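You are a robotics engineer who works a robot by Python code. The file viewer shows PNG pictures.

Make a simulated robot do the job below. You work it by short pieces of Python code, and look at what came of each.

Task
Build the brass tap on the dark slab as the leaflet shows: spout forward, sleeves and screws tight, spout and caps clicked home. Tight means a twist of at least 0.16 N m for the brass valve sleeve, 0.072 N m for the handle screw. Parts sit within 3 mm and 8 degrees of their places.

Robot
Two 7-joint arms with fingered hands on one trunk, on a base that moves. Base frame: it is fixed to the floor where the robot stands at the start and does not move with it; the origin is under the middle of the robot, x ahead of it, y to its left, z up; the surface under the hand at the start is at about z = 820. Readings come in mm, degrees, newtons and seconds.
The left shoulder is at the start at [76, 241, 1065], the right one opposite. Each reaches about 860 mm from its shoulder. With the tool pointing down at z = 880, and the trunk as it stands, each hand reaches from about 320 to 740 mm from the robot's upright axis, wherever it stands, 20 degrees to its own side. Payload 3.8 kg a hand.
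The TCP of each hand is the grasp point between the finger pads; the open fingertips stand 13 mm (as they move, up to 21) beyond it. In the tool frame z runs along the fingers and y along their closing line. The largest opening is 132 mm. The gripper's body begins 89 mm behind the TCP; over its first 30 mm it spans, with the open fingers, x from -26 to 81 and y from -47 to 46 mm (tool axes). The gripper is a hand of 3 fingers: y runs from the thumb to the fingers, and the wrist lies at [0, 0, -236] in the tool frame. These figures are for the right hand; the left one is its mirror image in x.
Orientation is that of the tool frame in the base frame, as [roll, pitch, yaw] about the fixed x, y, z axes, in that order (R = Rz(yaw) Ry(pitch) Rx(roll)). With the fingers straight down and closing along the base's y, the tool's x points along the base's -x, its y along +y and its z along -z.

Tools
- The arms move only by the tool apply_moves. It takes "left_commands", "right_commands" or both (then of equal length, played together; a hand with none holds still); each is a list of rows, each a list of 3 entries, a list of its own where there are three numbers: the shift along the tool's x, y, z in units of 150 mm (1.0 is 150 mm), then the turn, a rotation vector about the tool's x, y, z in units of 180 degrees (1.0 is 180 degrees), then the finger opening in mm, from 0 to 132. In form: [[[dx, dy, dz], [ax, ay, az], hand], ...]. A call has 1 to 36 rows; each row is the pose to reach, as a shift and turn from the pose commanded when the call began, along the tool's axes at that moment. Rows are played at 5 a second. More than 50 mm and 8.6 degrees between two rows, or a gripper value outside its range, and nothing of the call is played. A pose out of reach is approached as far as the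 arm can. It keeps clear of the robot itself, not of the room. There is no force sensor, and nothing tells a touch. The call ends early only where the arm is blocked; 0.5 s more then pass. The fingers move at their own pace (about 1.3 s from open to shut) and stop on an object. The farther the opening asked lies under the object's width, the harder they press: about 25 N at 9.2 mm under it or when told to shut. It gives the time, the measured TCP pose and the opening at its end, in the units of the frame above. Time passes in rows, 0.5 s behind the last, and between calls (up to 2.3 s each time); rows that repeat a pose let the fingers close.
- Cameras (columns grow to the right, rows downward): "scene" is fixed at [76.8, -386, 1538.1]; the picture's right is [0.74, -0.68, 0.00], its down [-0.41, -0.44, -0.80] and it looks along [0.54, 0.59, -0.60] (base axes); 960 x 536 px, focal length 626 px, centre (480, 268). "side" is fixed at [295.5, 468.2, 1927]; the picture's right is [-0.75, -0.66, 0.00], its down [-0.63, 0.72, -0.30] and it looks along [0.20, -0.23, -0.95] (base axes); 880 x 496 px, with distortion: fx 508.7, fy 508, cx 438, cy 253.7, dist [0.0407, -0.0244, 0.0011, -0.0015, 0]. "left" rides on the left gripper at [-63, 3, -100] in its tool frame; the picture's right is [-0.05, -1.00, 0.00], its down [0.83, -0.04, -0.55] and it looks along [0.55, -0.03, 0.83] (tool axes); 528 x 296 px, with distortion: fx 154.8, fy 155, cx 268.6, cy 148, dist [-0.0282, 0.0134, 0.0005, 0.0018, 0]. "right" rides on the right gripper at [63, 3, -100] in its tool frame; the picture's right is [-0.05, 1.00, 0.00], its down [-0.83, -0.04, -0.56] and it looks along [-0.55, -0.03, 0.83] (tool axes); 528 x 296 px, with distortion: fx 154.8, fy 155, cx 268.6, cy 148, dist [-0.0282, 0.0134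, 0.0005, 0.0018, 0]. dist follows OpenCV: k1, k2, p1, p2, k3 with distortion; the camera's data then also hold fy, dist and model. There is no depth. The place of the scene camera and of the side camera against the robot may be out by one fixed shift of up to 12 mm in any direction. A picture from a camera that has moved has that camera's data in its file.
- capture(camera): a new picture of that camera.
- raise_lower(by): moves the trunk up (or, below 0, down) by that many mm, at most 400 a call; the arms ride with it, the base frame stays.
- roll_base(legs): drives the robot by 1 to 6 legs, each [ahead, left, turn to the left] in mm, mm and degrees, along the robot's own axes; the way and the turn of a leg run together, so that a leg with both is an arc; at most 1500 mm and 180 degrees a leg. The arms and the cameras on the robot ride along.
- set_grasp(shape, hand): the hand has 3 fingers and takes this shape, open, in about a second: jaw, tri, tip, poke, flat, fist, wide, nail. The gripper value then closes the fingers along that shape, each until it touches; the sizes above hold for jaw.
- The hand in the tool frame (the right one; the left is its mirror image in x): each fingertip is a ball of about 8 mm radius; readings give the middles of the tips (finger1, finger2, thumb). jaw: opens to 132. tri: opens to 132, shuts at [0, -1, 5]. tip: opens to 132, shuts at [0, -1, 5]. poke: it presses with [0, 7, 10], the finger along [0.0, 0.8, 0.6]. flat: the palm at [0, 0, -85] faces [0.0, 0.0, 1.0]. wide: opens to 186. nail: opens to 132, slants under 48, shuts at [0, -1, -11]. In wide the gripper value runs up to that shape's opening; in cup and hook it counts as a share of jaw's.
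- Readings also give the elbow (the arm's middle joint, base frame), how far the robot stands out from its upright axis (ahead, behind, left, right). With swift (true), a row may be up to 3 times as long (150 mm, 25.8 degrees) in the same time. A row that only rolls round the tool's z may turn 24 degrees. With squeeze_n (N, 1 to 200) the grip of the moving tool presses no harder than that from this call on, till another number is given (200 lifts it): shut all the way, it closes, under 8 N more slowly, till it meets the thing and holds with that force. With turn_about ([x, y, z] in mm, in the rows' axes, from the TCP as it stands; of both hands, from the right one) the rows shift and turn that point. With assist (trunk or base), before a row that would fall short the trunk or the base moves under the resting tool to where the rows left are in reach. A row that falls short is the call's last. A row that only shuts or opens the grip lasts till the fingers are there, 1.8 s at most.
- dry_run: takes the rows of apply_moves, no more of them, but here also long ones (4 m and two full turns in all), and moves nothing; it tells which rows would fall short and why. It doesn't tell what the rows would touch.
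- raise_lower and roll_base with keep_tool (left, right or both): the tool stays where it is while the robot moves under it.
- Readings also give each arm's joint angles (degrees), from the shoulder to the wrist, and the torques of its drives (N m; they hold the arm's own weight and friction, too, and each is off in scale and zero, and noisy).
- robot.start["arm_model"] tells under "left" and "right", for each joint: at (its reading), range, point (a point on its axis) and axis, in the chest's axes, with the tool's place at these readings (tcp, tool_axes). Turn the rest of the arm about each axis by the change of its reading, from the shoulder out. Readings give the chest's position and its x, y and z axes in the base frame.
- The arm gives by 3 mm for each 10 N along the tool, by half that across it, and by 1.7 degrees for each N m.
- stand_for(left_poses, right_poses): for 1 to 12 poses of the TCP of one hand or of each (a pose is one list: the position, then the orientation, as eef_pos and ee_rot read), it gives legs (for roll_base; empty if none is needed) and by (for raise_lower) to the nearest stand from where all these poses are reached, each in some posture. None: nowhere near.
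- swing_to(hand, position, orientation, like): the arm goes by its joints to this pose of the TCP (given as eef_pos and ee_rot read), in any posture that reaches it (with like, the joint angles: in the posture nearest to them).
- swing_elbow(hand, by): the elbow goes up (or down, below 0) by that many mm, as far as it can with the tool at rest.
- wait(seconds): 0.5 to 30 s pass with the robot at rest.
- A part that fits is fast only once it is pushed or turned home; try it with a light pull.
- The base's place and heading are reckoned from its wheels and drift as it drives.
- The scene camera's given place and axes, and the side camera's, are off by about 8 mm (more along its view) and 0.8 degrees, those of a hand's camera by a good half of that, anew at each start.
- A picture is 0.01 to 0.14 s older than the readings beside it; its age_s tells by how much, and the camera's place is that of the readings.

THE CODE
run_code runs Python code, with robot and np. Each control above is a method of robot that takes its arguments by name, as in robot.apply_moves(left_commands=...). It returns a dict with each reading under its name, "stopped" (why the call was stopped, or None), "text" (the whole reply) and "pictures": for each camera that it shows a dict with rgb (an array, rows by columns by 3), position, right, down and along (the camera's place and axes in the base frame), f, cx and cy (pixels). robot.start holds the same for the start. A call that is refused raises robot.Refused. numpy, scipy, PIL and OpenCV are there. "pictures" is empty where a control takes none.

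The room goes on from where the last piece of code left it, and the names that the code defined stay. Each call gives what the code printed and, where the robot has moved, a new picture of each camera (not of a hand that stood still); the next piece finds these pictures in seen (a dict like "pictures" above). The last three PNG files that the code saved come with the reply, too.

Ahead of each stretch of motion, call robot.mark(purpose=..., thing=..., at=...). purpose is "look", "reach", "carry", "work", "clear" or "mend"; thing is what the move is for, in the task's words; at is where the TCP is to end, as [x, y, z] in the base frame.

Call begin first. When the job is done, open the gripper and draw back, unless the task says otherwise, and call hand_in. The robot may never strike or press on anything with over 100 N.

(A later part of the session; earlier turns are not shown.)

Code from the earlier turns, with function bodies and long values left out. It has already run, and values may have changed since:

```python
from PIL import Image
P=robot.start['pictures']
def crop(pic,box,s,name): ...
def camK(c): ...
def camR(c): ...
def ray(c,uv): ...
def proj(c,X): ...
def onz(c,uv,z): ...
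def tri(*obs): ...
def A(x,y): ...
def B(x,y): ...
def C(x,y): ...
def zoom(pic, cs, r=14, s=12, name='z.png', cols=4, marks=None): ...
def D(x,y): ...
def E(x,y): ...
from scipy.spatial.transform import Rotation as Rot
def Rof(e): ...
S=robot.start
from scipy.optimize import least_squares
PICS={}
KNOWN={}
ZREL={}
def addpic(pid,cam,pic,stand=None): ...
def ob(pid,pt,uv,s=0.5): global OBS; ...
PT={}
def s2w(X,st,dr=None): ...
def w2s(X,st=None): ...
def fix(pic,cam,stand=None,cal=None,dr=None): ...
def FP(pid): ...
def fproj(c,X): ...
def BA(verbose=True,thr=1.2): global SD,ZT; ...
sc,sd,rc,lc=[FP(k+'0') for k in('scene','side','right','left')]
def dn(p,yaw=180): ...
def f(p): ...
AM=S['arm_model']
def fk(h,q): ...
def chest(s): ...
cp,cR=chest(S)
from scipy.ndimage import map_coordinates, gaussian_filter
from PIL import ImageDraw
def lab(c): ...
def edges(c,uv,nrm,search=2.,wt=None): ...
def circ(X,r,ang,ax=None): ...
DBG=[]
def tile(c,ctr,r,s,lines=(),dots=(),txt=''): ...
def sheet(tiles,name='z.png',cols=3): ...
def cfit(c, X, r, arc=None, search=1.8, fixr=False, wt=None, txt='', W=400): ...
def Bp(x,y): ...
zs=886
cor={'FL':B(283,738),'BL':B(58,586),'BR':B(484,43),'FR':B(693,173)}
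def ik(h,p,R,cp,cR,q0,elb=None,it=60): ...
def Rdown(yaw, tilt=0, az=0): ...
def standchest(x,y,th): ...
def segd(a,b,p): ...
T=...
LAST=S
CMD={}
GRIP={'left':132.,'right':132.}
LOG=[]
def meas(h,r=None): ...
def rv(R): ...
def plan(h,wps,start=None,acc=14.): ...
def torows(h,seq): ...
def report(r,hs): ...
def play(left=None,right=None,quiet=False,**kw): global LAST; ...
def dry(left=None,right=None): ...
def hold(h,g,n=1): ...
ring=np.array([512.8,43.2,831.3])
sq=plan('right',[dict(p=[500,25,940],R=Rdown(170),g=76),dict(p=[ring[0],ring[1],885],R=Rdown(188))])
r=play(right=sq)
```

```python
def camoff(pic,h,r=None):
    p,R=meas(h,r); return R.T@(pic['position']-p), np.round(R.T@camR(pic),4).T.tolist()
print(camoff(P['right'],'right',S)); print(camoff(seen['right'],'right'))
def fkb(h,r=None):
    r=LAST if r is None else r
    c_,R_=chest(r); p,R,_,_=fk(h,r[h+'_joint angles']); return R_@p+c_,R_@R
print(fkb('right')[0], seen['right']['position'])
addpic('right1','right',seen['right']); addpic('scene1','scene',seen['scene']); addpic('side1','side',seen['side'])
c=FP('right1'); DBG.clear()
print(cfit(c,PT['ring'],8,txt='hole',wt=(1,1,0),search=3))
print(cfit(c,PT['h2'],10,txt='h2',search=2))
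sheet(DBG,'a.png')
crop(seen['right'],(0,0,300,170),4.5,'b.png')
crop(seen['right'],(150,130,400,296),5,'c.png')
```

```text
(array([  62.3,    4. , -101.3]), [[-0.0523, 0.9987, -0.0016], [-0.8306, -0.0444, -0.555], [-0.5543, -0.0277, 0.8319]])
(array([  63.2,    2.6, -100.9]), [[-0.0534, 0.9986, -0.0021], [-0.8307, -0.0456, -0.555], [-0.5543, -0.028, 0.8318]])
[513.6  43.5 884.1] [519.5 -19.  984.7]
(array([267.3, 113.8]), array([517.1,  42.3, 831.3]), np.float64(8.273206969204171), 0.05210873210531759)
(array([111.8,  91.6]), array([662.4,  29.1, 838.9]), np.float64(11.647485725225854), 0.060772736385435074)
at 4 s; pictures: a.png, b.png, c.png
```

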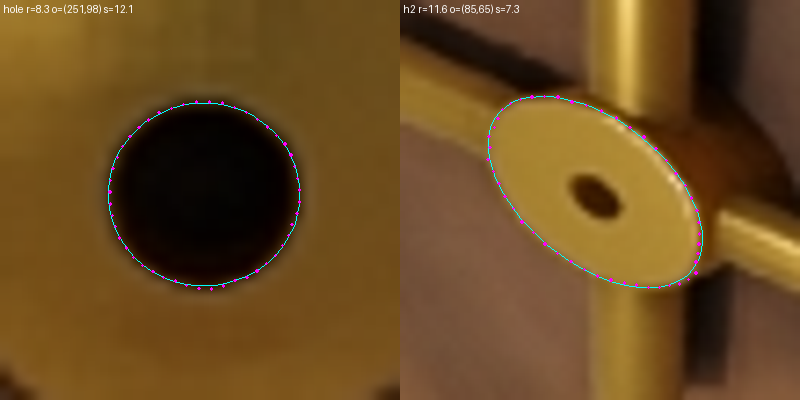

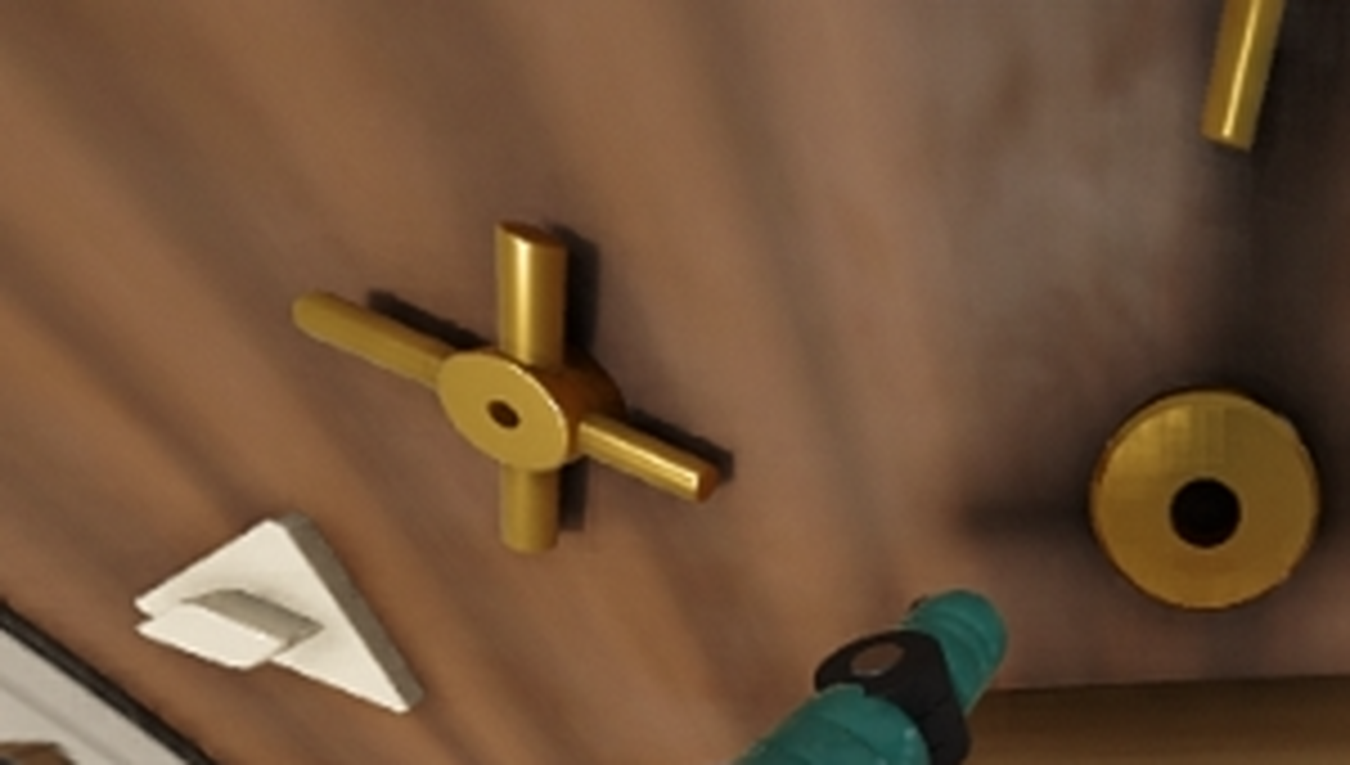

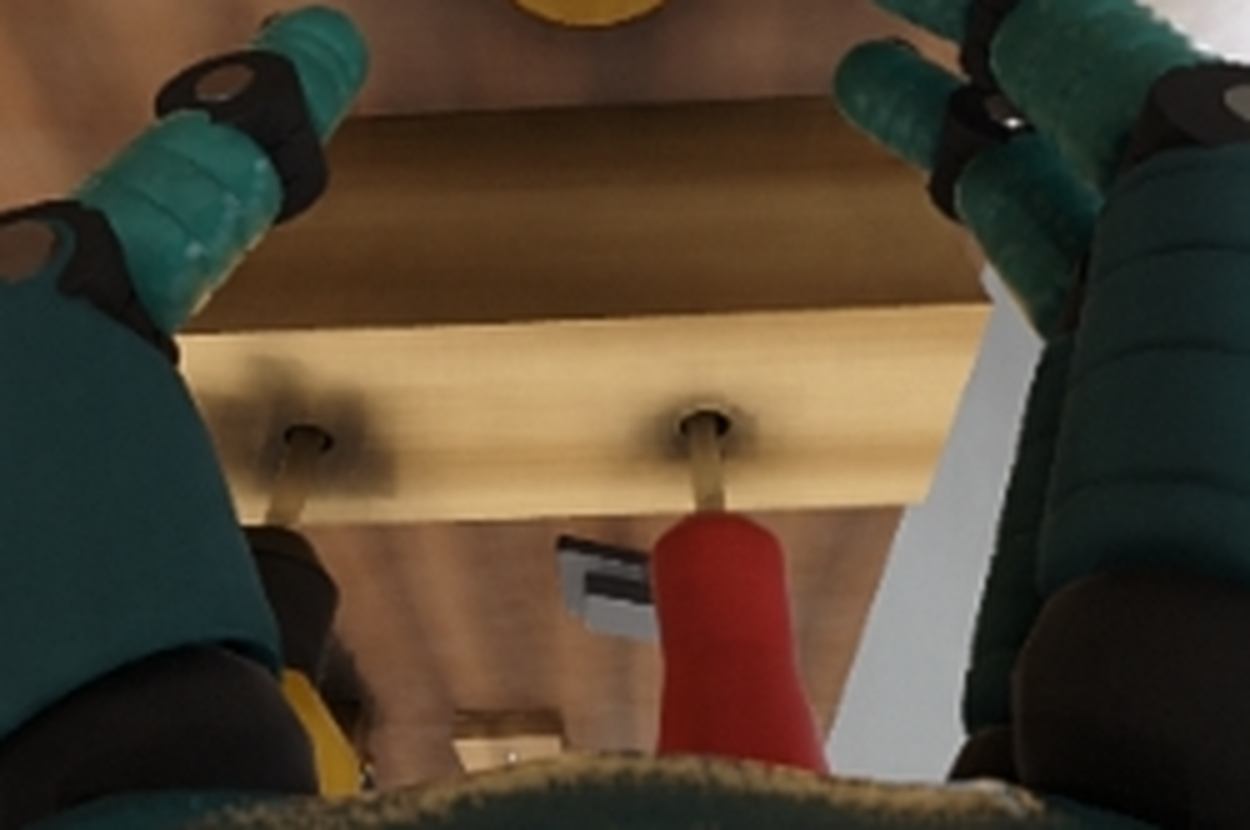

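```python
# fixed cameras: all their pictures share one pose, so pool them under scene0/side0
DBG.clear()
def cob(pid,name,X,r,s=.2,pic=None,**kw):
    c=FP(pid) if pic is None else fix(pic,PICS[pid]['cam'])
    u,cx,rr,e=cfit(c,X,r,txt=pid+' '+name,**kw); ob(pid,name,u,s); print(pid,name,u,cx,round(rr,2),round(e,2)); return cx
for pid in('scene0','side0','right0'):
    cob(pid,'ring',PT['ring'],8,wt=(1,1,0),W=300)
cob('right1','ring',[517,42.3,831.3],8,wt=(1,1,0),W=300)
for pid in('scene0','side0','right0'):
    cob(pid,'h1',PT['h1'],11.5,search=1.2,s=.3,W=300)
for pid in('side0','right0'): cob(pid,'h2',PT['h2'],11.5,search=1.2,s=.3,W=300)
cob('right1','h2',[662.4,29.1,838.9],11.5,W=300)
sheet(DBG,'a.png',4)
def F(x,y): return (150+x/5-.5,130+y/5-.5)
ob('right1','blk2',F(990,302)); ob('right1','blk',F(925,502))
ob('right1','drvhole',F(705,424)); 
zoom([seen['scene'],seen['side'],seen['scene'],seen['side']],[(442,348),(476,230),(480,400),(511,208)],r=18,s=10,name='b.png',cols=2)
def tipsW(h,r=None):
    r=LAST if r is None else r
    p,R=fkb(h,r); return [p+R@np.array(t) for t in r[h+'_fingertips']]
c=FP('right1')
sheet([tile(cc,proj(cc,X),20,9,[proj(cc,circ(X,8,np.arange(0,361,10),Rot.align_vectors([(X-cc['position'])],[[0,0,1]])[0].as_matrix()))]) for cc in(c,FP('scene1'),FP('side1')) for X in tipsW('right')],'c.png')
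```

```text
scene0 ring [496.8 399.3] [512.5  43.1 831.3] 8.03 0.04
side0 ring [487.4 203.6] [512.9  43.7 831.3] 7.97 0.05
right0 ring [304.9 130.1] [513.3  42.9 831.3] 8.16 0.09
right1 ring [267.3 113.8] [517.1  42.2 831.3] 8.27 0.05
scene0 h1 [549.  441.6] [508.7 -62.5 839.2] 11.77 0.08
side0 h1 [517.5 172.1] [509.2 -61.9 839.2] 11.63 0.14
right0 h1 [248.  133.1] [509.5 -62.3 839.2] 11.45 0.05
side0 h2 [444. 161.] [658.3  30.4 838.9] 11.42 0.15
right0 h2 [295.2 187.4] [659.   29.7 838.9] 11.6 0.1
right1 h2 [111.8  91.6] [662.4  29.1 838.9] 11.64 0.06
at 4 s; pictures: a.png, b.png, c.png
```

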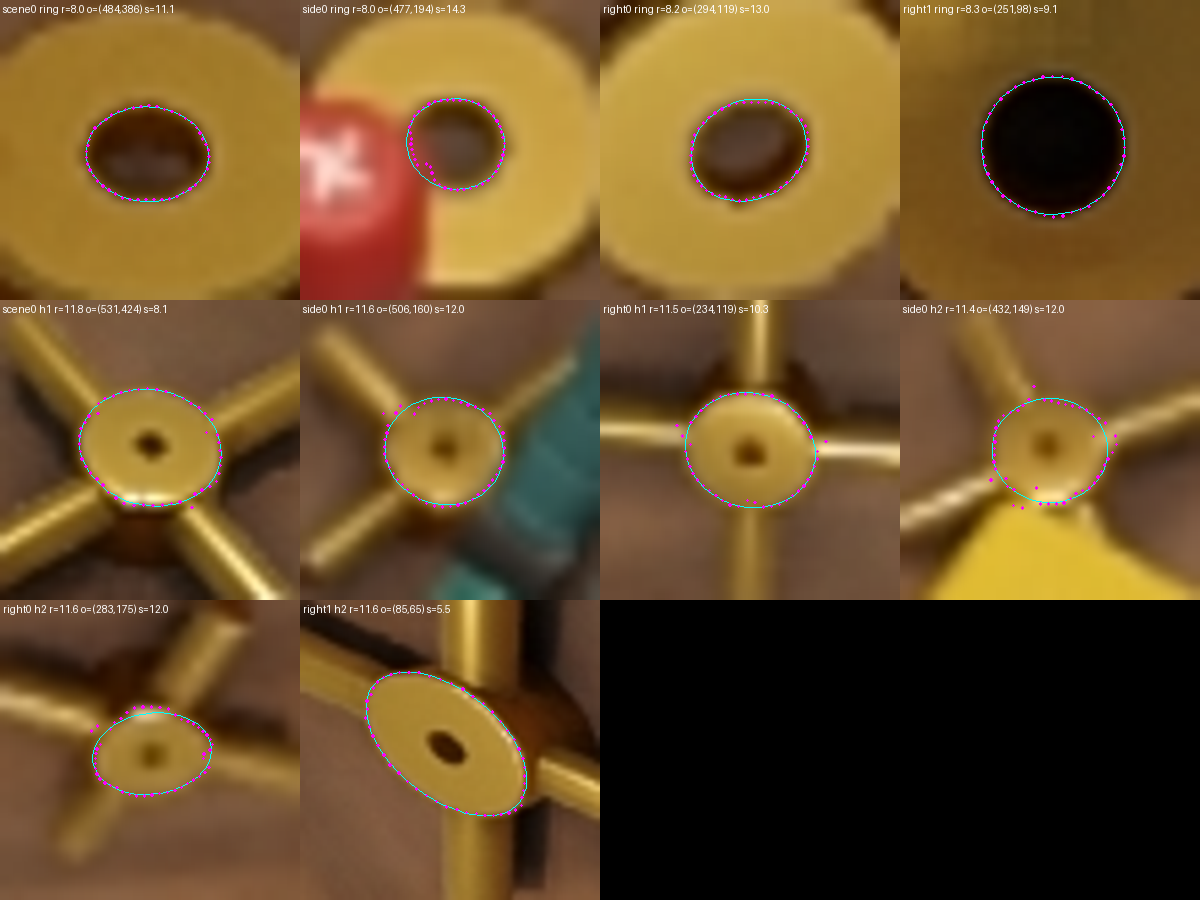

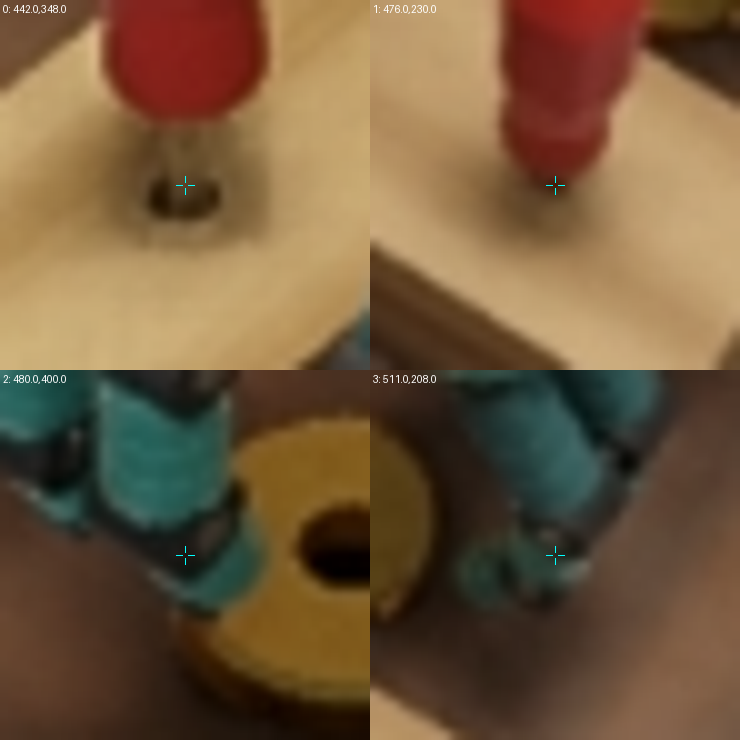

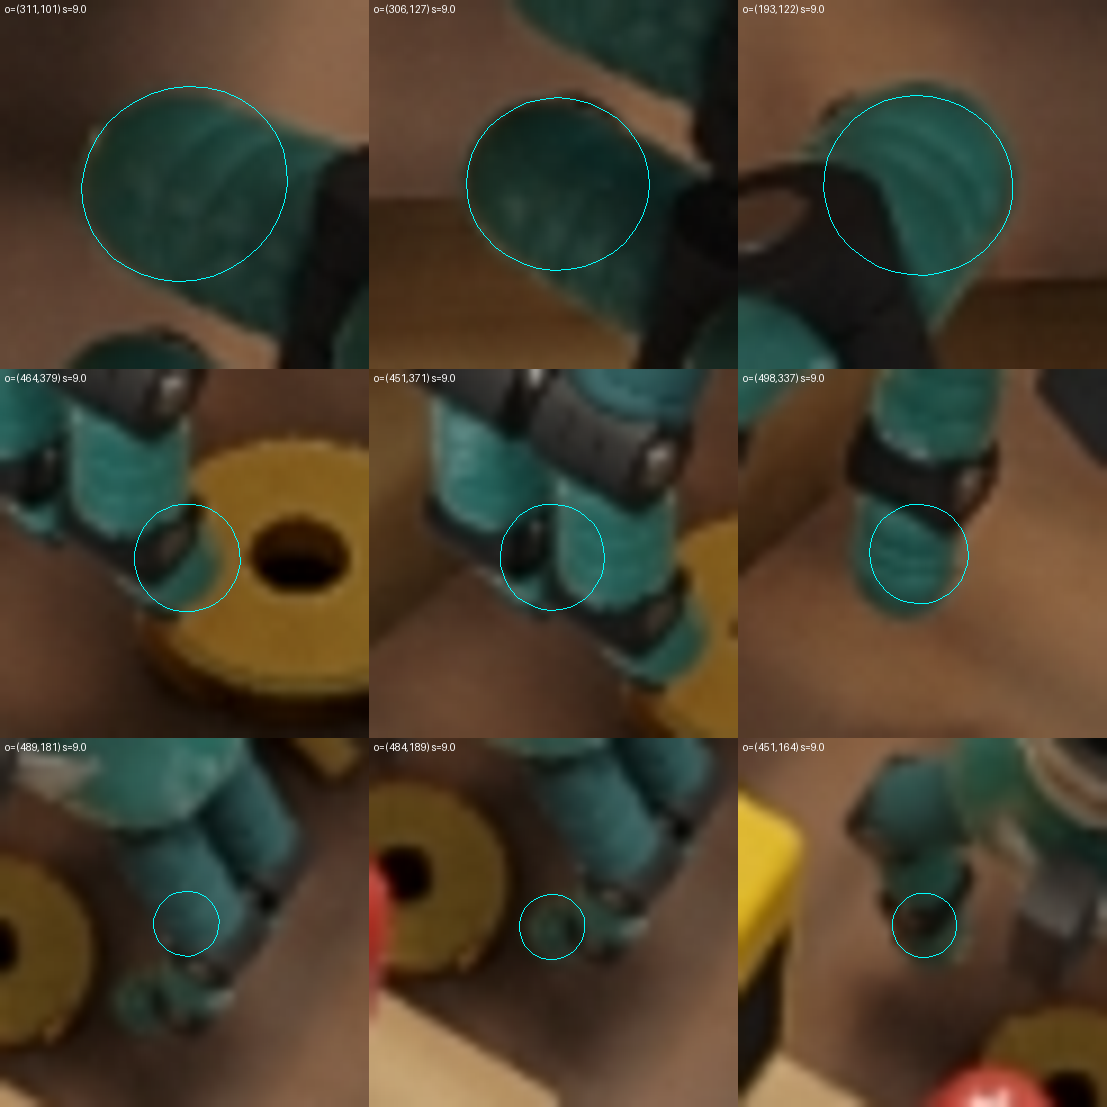

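```python
tw=tipsW('right')
for i,X in enumerate(tw): KNOWN[f'tip1right{i}']=(X,.7,0)
for i,d in enumerate([(-.1,.5),(-.3,0),(0,-1.1)]): ob('right1',f'tip1right{i}',proj(FP('right1'),tw[i])+d,.7)
for i,d in [(0,(-2.6,0)),(2,(-1.6,.8))]: ob('scene1',f'tip1right{i}',proj(FP('scene1'),tw[i])+d,.7)
ob('scene1','drvhole',(441.9,349.2))
# white triangle tile corners
def G(x,y): return (x/4.5-.5,y/4.5-.5)
crop(seen['side'],(380,140,420,180),20,'a.png'); crop(P['right'],(295,190,340,225),20,'b.png')
BA()
for n in PT:
    if not n.startswith('tip'): print(n,PT[n],SD[n])
```

```text
scene [-0.68, -0.11, -1.39, -0.4, 0.53, -0.3] sd [3.0, 2.65, 1.75, 0.17, 0.2, 0.12]
side [2.05, 5.86, -1.53, -0.12, -0.16, 0.15] sd [3.26, 3.36, 3.3, 0.18, 0.17, 0.19]
left [-0.44, -1.53, 5.14, 0.05, -0.03, 0.05] sd [1.3, 1.06, 1.32, 0.39, 0.38, 0.33]
right [-2.15, 1.27, 0.69, -0.35, 0.02, 0.32] sd [0.6, 0.55, 0.7, 0.14, 0.16, 0.15]
ZT 824.0 1.7 {} cost 28.2 n 80
  res right0 blkb [-1.2 -0.3]
blk [428.4 156.8 889.7] [0.5 0.7 0.9]
blk2 [438.1  88.4 888.5] [0.4 0.5 0.8]
blk2b [436.9  86.5 824. ] [1.  1.1 1.7]
blkb [427.4 156.8 824.1] [0.7 1.  1.6]
blue [497.5 240.1 828. ] [1.  1.1 1.6]
boardc [553.5 522.7 834.8] [1.8 1.8 2.2]
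boardd [495.9 515.1 834. ] [1.7 1.8 2.2]
h1 [512.2 -62.3 836.7] [0.6 0.5 1.3]
h2 [662.3  30.  837.6] [1.  0.8 1.3]
hot_top [671.  483.4 941.6] [1.7 1.7 2. ]
leafBR [843.5 -38.4 823.5] [1.8 1.4 2. ]
leafTL [ 934.2  398.2 1084.4] [2.2 2.1 2.1]
mid_top [686.  374.5 914.3] [1.4 1.5 1.4]
red [609.3 -78.9 827.6] [1.7 1.1 2.4]
red_drv [ 488.1  130.6 1015.7] [0.7 0.9 0.8]
ring [516.3  43.9 828.8] [0.3 0.4 0.9]
screw1 [515.2 587.9 845.9] [1.9 2.  2.4]
screw2 [521.4 546.  844.5] [1.8 1.9 2.2]
slabFL [591.1 538.6 884.8] [1.9 2.  2.3]
sleeveL_top [632.2 610.  863.2] [2.1 2.2 2.5]
sleeveR [965.7 -73.  861.1] [4.2 2.  3.1]
drvhole [485.1 129.9 888.9] [0.6 1.1 1.1]
at 4 s; pictures: a.png, b.png
```

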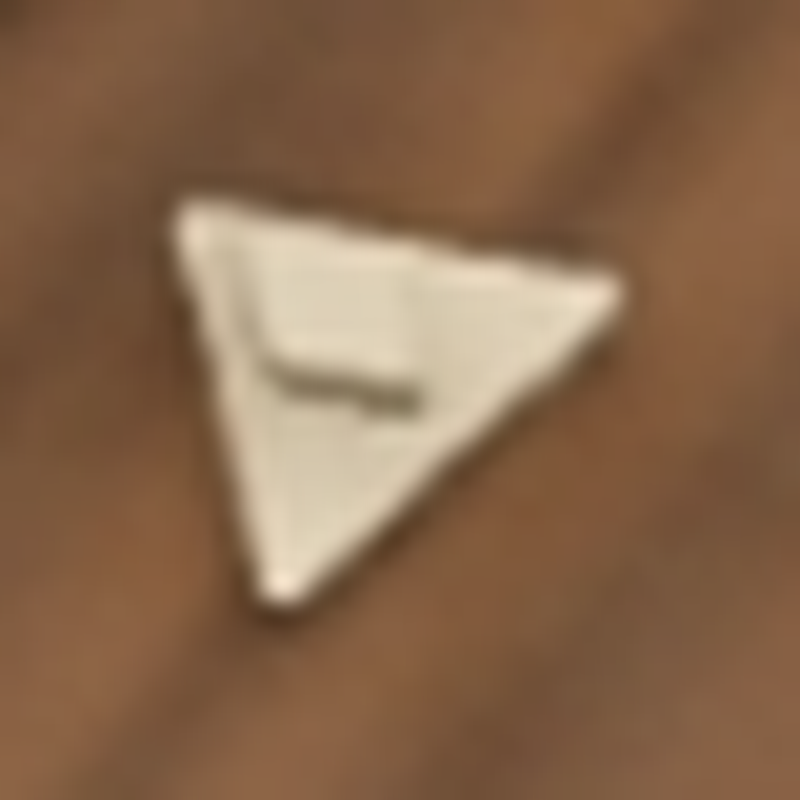

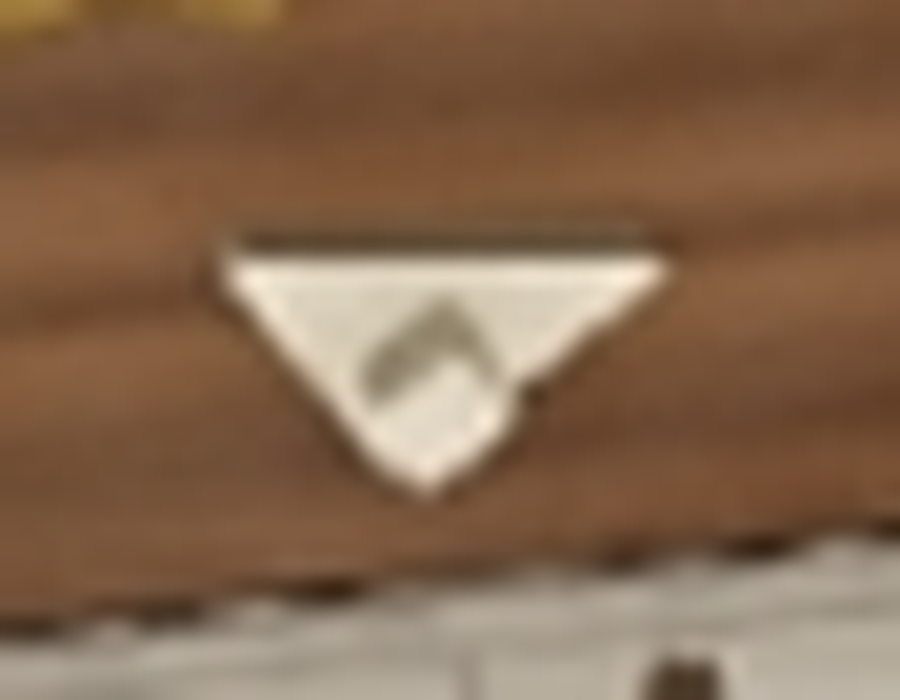

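```python
l2=robot.capture(camera='left'); print(l2['pictures']['left']['position'],l2['pictures']['left']['along']*100,P['left']['position'],P['left']['along']*100,fkb('left')[0])
ZREL['ring']=(9,.7); ZREL['blk2b']=(0,2); ZREL['blkb']=(0,2)
sq=plan('right',[dict(p=[516.0,43.6,835.0],v=20,g=76)],acc=8)
r=play(right=sq); print(fkb('right')[0])
```

```text
[ 353.2  333.5 1287.3] [-55.4  -3.  -83.2] [ 353.2  333.4 1287.3] [-55.4  -3.  -83.2] [ 292.   328.9 1188.2]
right t=5.3 p=[515.8  43.5 833.9] err=[-0.2 -0.1 -1.1] rerr=[0.07, 0.21, 0.0] w=76.2 elb=[411.0, -235.2, 1067.0]
   q=[112.0, 29.5, -72.2, 80.6, 87.6, -91.2, -112.9] tips=[[11.6, 44.9, 5.8], [-12.0, 45.2, 6.2], [-0.5, -47.4, 3.9]]
   tq=[16.09, 5.24, 6.26, 0.56, -0.01, 0.12, 0.1]
[515.7  43.9 834.1]
at 5 s; pictures: scene, right, side
```

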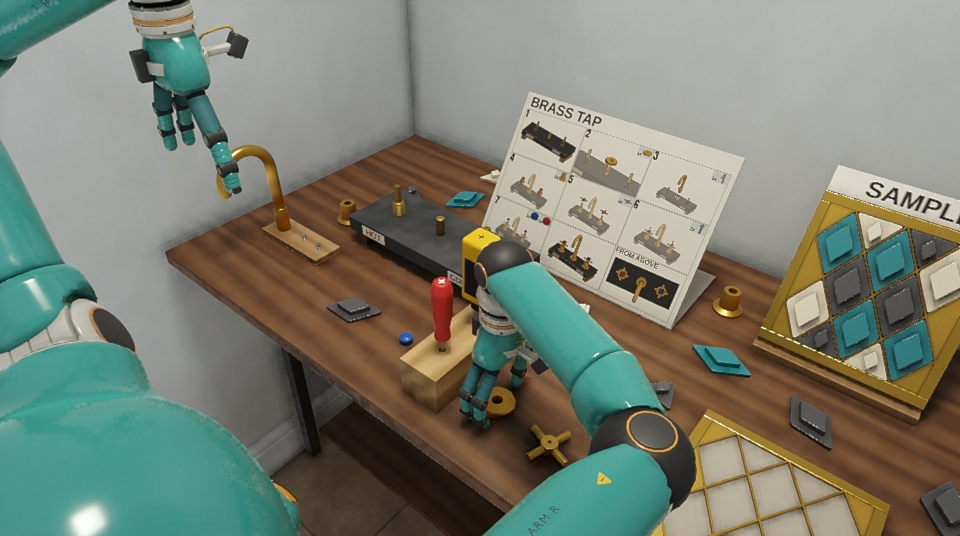

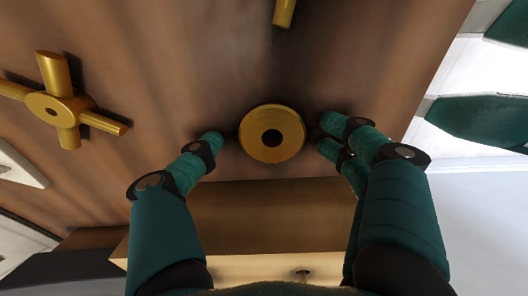

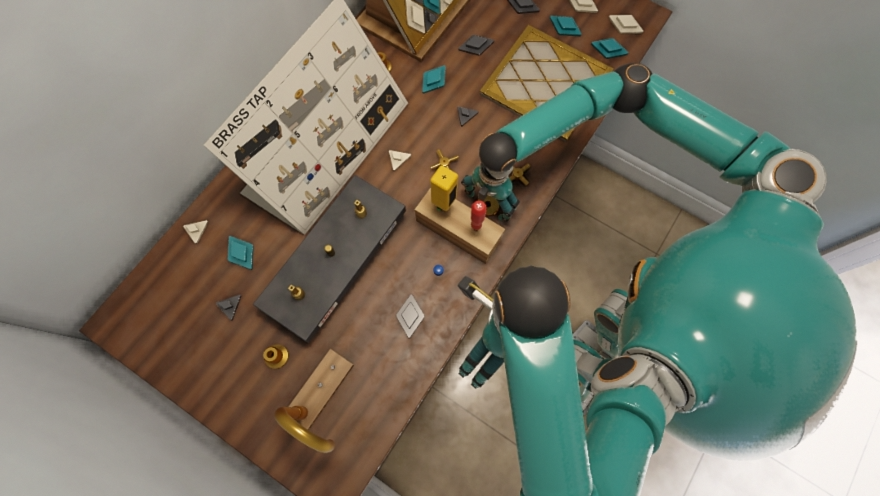

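```python
print(camoff(seen['right'],'right')[0], seen['right']['position'])
addpic('right2','right',seen['right']); DBG.clear()
cob('right2','ring',PT['ring'],8.2,wt=(1,1,0)); cob('right2','h2',PT['h2'],11.6)
c=FP('right2')
print(cfit(c,PT['ring'],25,arc=(-70,70),txt='far top'))
print(cfit(c,PT['ring']-[0,0,9],27,arc=(130,230),txt='near bottom'))
sheet(DBG,'a.png',2); crop(seen['right'],(180,80,380,200),6,'b.png')
BA(); print(PT['ring'],SD['ring'],PT['h2'])
```

```text
[  62.3    2.9 -101. ] [522.  -18.7 934.8]
right2 ring [271.7 138.1] [515.6  44.8 828.8] 8.47 0.05
right2 h2 [ 51.5 111.3] [661.2  30.5 837.6] 11.66 0.1
(array([271.8, 137.8]), array([515.5,  44.6, 828.8]), np.float64(25.31292863512841), 0.06007842715223992)
(array([271.6, 136.9]), array([515. ,  48.9, 819.8]), np.float64(28.902687299287077), 0.05731017791963594)
scene [-0.44, 1.65, -2.41, -0.26, 0.52, -0.33] sd [3.01, 2.65, 1.69, 0.17, 0.2, 0.12]
side [2.58, 5.16, -3.5, -0.15, -0.2, 0.14] sd [3.29, 3.33, 3.24, 0.18, 0.17, 0.19]
left [-0.54, -1.36, 5.13, 0.04, -0.04, 0.04] sd [1.3, 1.06, 1.32, 0.39, 0.38, 0.33]
right [-2.76, 0.48, 0.16, -0.59, 0.12, 0.42] sd [0.57, 0.53, 0.68, 0.13, 0.16, 0.16]
ZT 821.0 1.1 {} cost 43.9 n 82
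  res right0 blkb [-1.4 -0.4]
[516.2  43.7 829.8] [0.3 0.4 0.8] [663.9  30.6 835.9]
at 5 s; pictures: a.png, b.png
```

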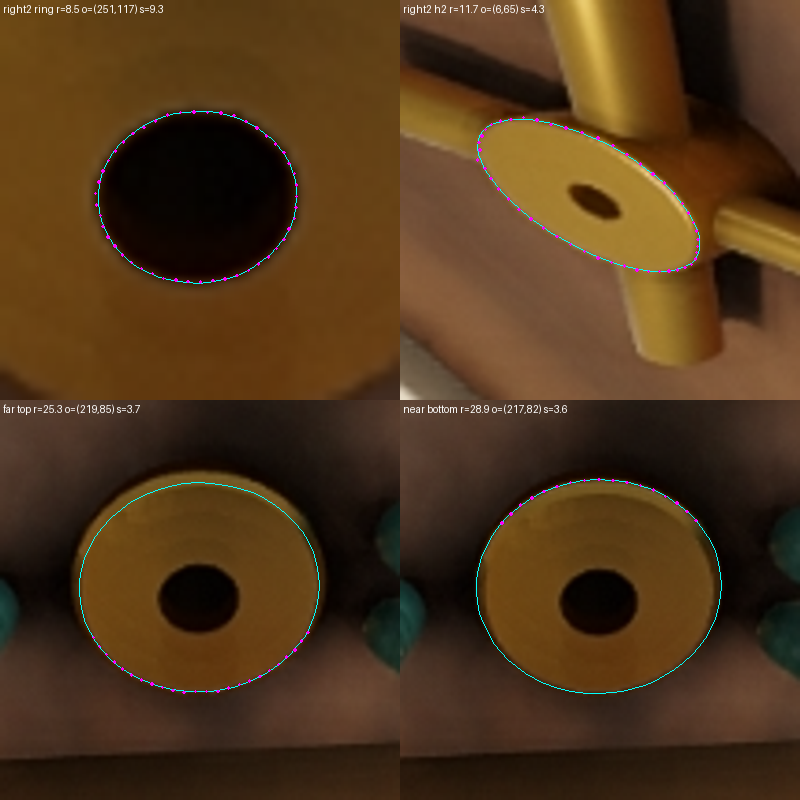

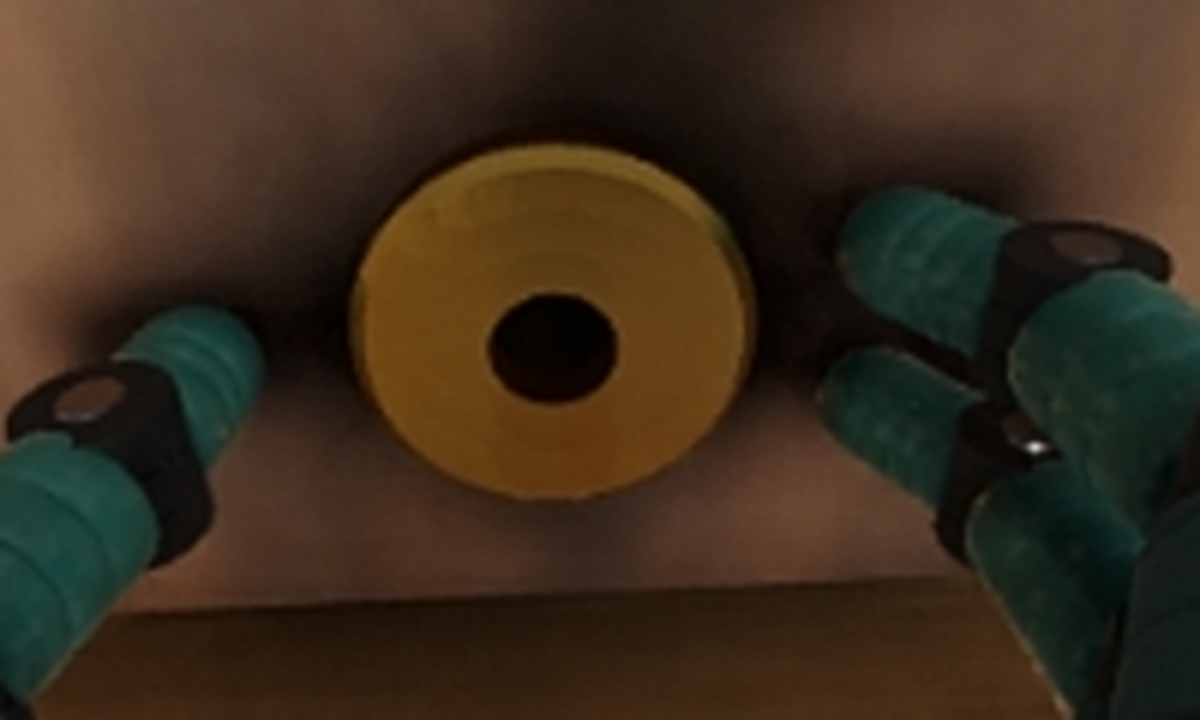

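```python
p,R=CMD['right']; p2=p+[0,0,-1.5]
r=play(right=[(p2,R,76),(p2,R,40),(p2,R,40),(p2,R,40)],squeeze_n=12); print(fkb('right')[0])
```

```text
right t=6.8 p=[515.7  43.6 833.4] err=[-0.3  0.  -0.1] rerr=[0.14, 0.42, -0.1] w=46.9 elb=[411.0, -235.2, 1067.0]
   q=[111.9, 29.5, -72.2, 80.6, 87.6, -91.2, -112.9] tips=[[11.8, 31.0, 5.3], [-11.9, 30.9, 4.8], [0.9, -30.8, 4.0]]
   tq=[15.2, 5.47, 5.66, 0.03, 0.03, 0.05, 0.13]
[515.3  43.6 833.4]
at 7 s; pictures: scene, right, side
```

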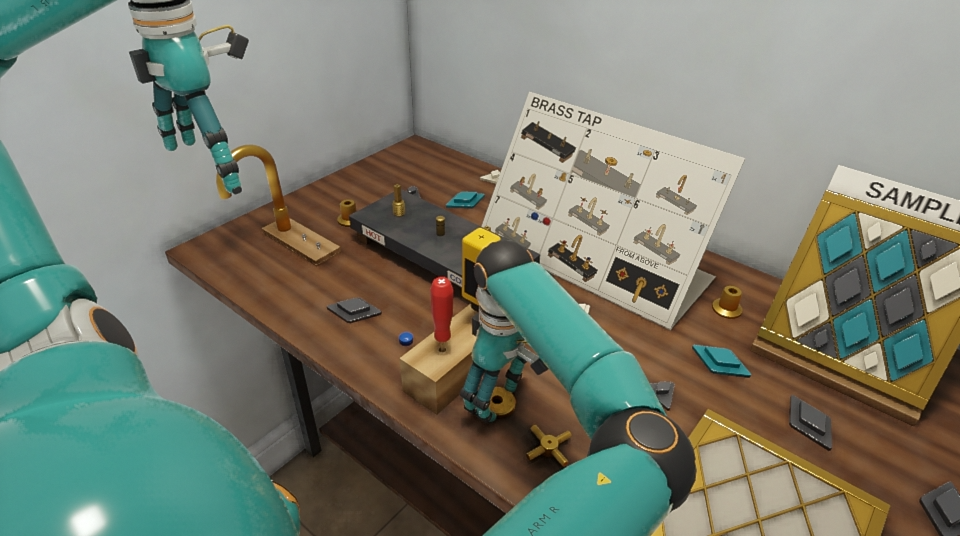

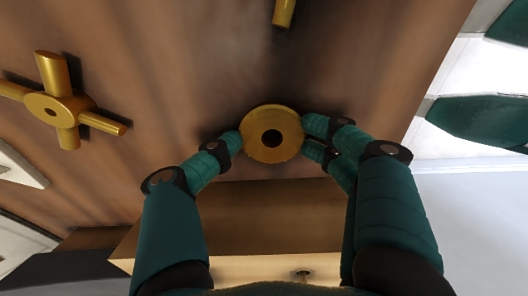

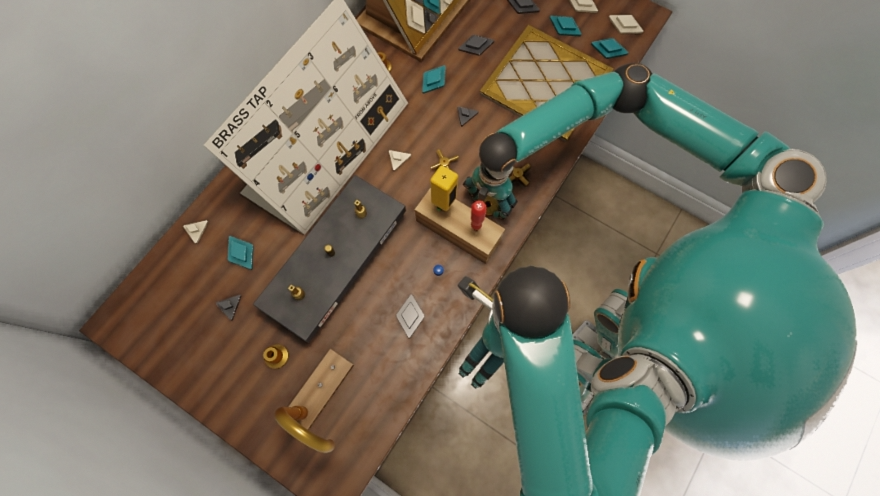

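```python
g0=seen['right']; crop(g0,(200,90,360,180),7,'a.png')
robot.mark(purpose='carry',thing='brass ring for the spout',at=[686,374,905])
p,R=CMD['right']
sq=plan('right',[dict(p=p+[0,0,20],v=9,b=0),dict(p=p+[0,0,120],b=40),dict(p=[500,20,1085])])
print(len(sq)); r=play(right=sq); print(fkb('right')[0])
```

```text
11
right t=9.3 p=[ 499.6   21.2 1085.2] err=[-0.4  1.2  0.2] rerr=[0.18, 0.13, 0.1] w=39.0 elb=[376.9, -237.7, 1232.0]
   q=[139.9, 36.6, -73.2, 71.7, 112.4, -105.2, -117.9] tips=[[11.3, 28.3, 4.7], [-12.3, 28.7, 4.7], [0.1, -28.7, 4.1]]
   tq=[14.58, 5.68, 5.09, -3.11, -0.01, 0.07, 0.04]
[ 499.9   21.3 1084.2]
at 9 s; pictures: scene, right, side, a.png
```

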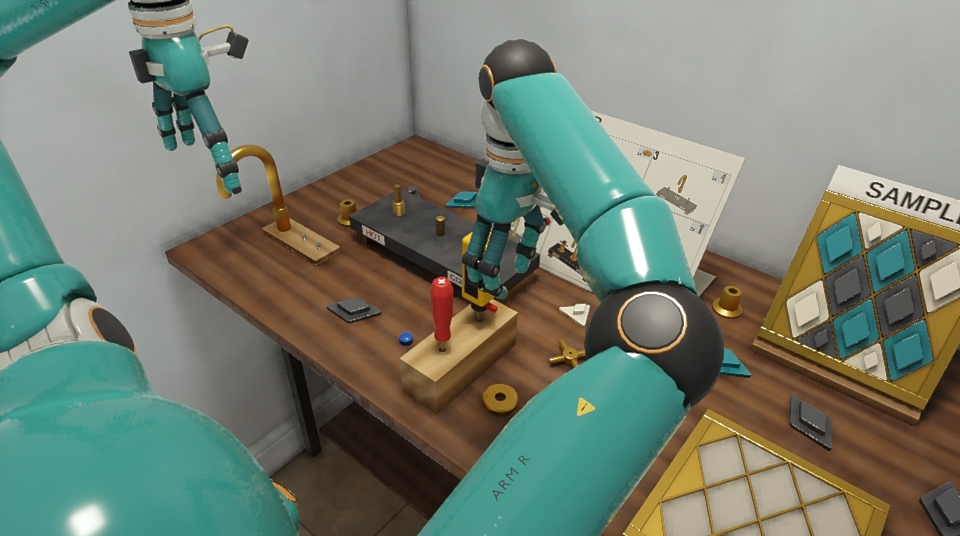

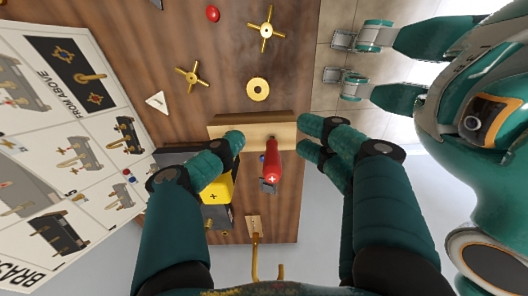

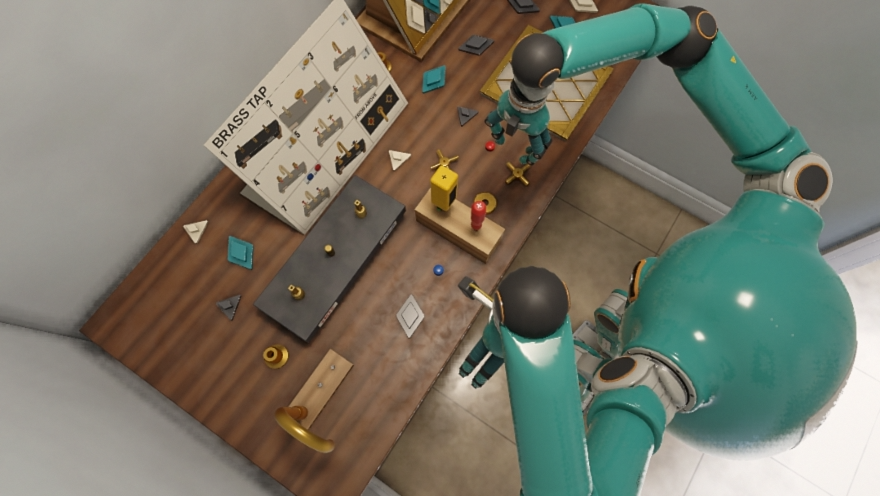

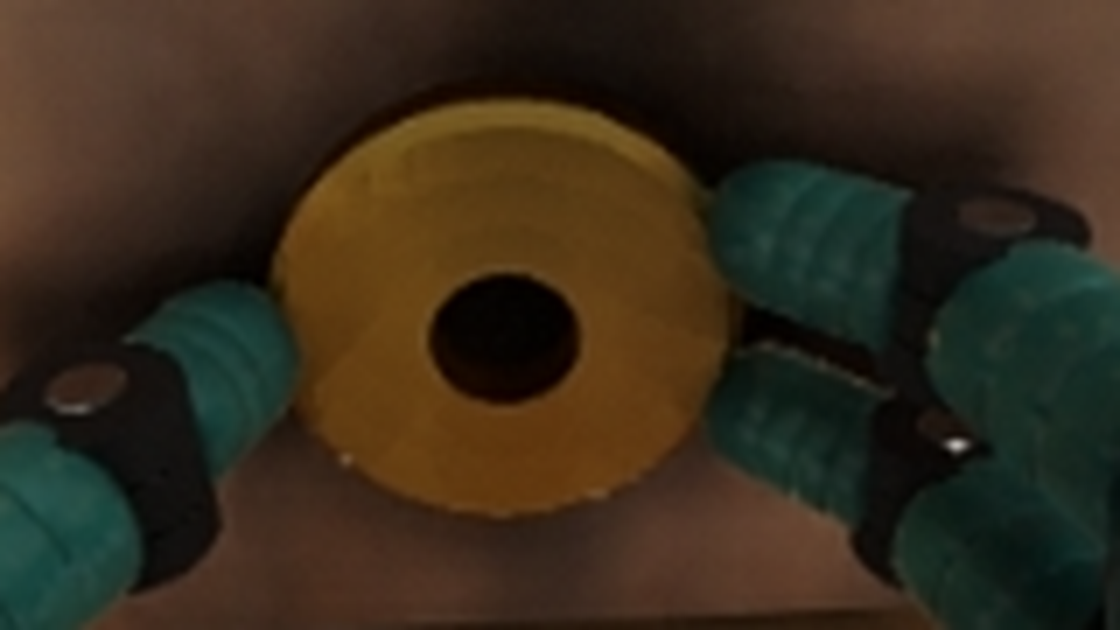

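```python
print(camoff(g0,'right',LOG[-2])[0],camoff(seen['right'],'right')[0])
addpic('right3','right',seen['right']); addpic('scene3','scene',seen['scene']); addpic('side3','side',seen['side'])
DBG.clear()
cob('right3','h1',PT['h1'],11.6,search=2,s=.3,W=300);cob('right3','h2',PT['h2'],11.6,search=2,s=.3,W=300)
X0=onz(FP('scene3'),(500,397),829.5); print(X0)
for pid in('right3','scene3','side3'): cob(pid,'ringB',X0,8.2,wt=(1,1,0),search=2.5,W=300)
cob('scene3','h2',PT['h2'],11.6,search=1.5,s=.3,W=300)
sheet(DBG,'a.png')
crop(seen['right'],(140,90,320,260),7,'b.png')
t=[tile(FP(pid),proj(FP(pid),X),r,600/(2*r+1),txt=pid) for pid,X,r in[('right0',PT['ring'],20),('scene3',X0,22),('right1',PT['ring'],30),('right2',PT['ring'],40)]]
for i in range(4): t[i]=Image.fromarray((255*(np.array(t[i])/255.)**.55).astype(np.uint8))
sheet(t,'c.png',2)
```

```text
[  62.1    3.2 -101.1] [  62.7    2.9 -100.8]
right3 h1 [266.  30.] [511.7 -60.1 837. ] 11.28 0.09
right3 h2 [191.1  77.7] [662.8  32.2 835.9] 11.6 0.08
[522.8  43.8 829.5]
right3 ringB [257.2  89.2] [523.1  46.9 829.5] 8.01 0.06
scene3 ringB [499.9 396.3] [523.5  44.9 829.5] 8.06 0.03
side3 ringB [484.7 202. ] [523.8  44.9 829.5] 8.11 0.07
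scene3 h2 [570.1 352.9] [664.1  30.6 835.9] 12.19 0.08
at 9 s; pictures: a.png, b.png, c.png
```

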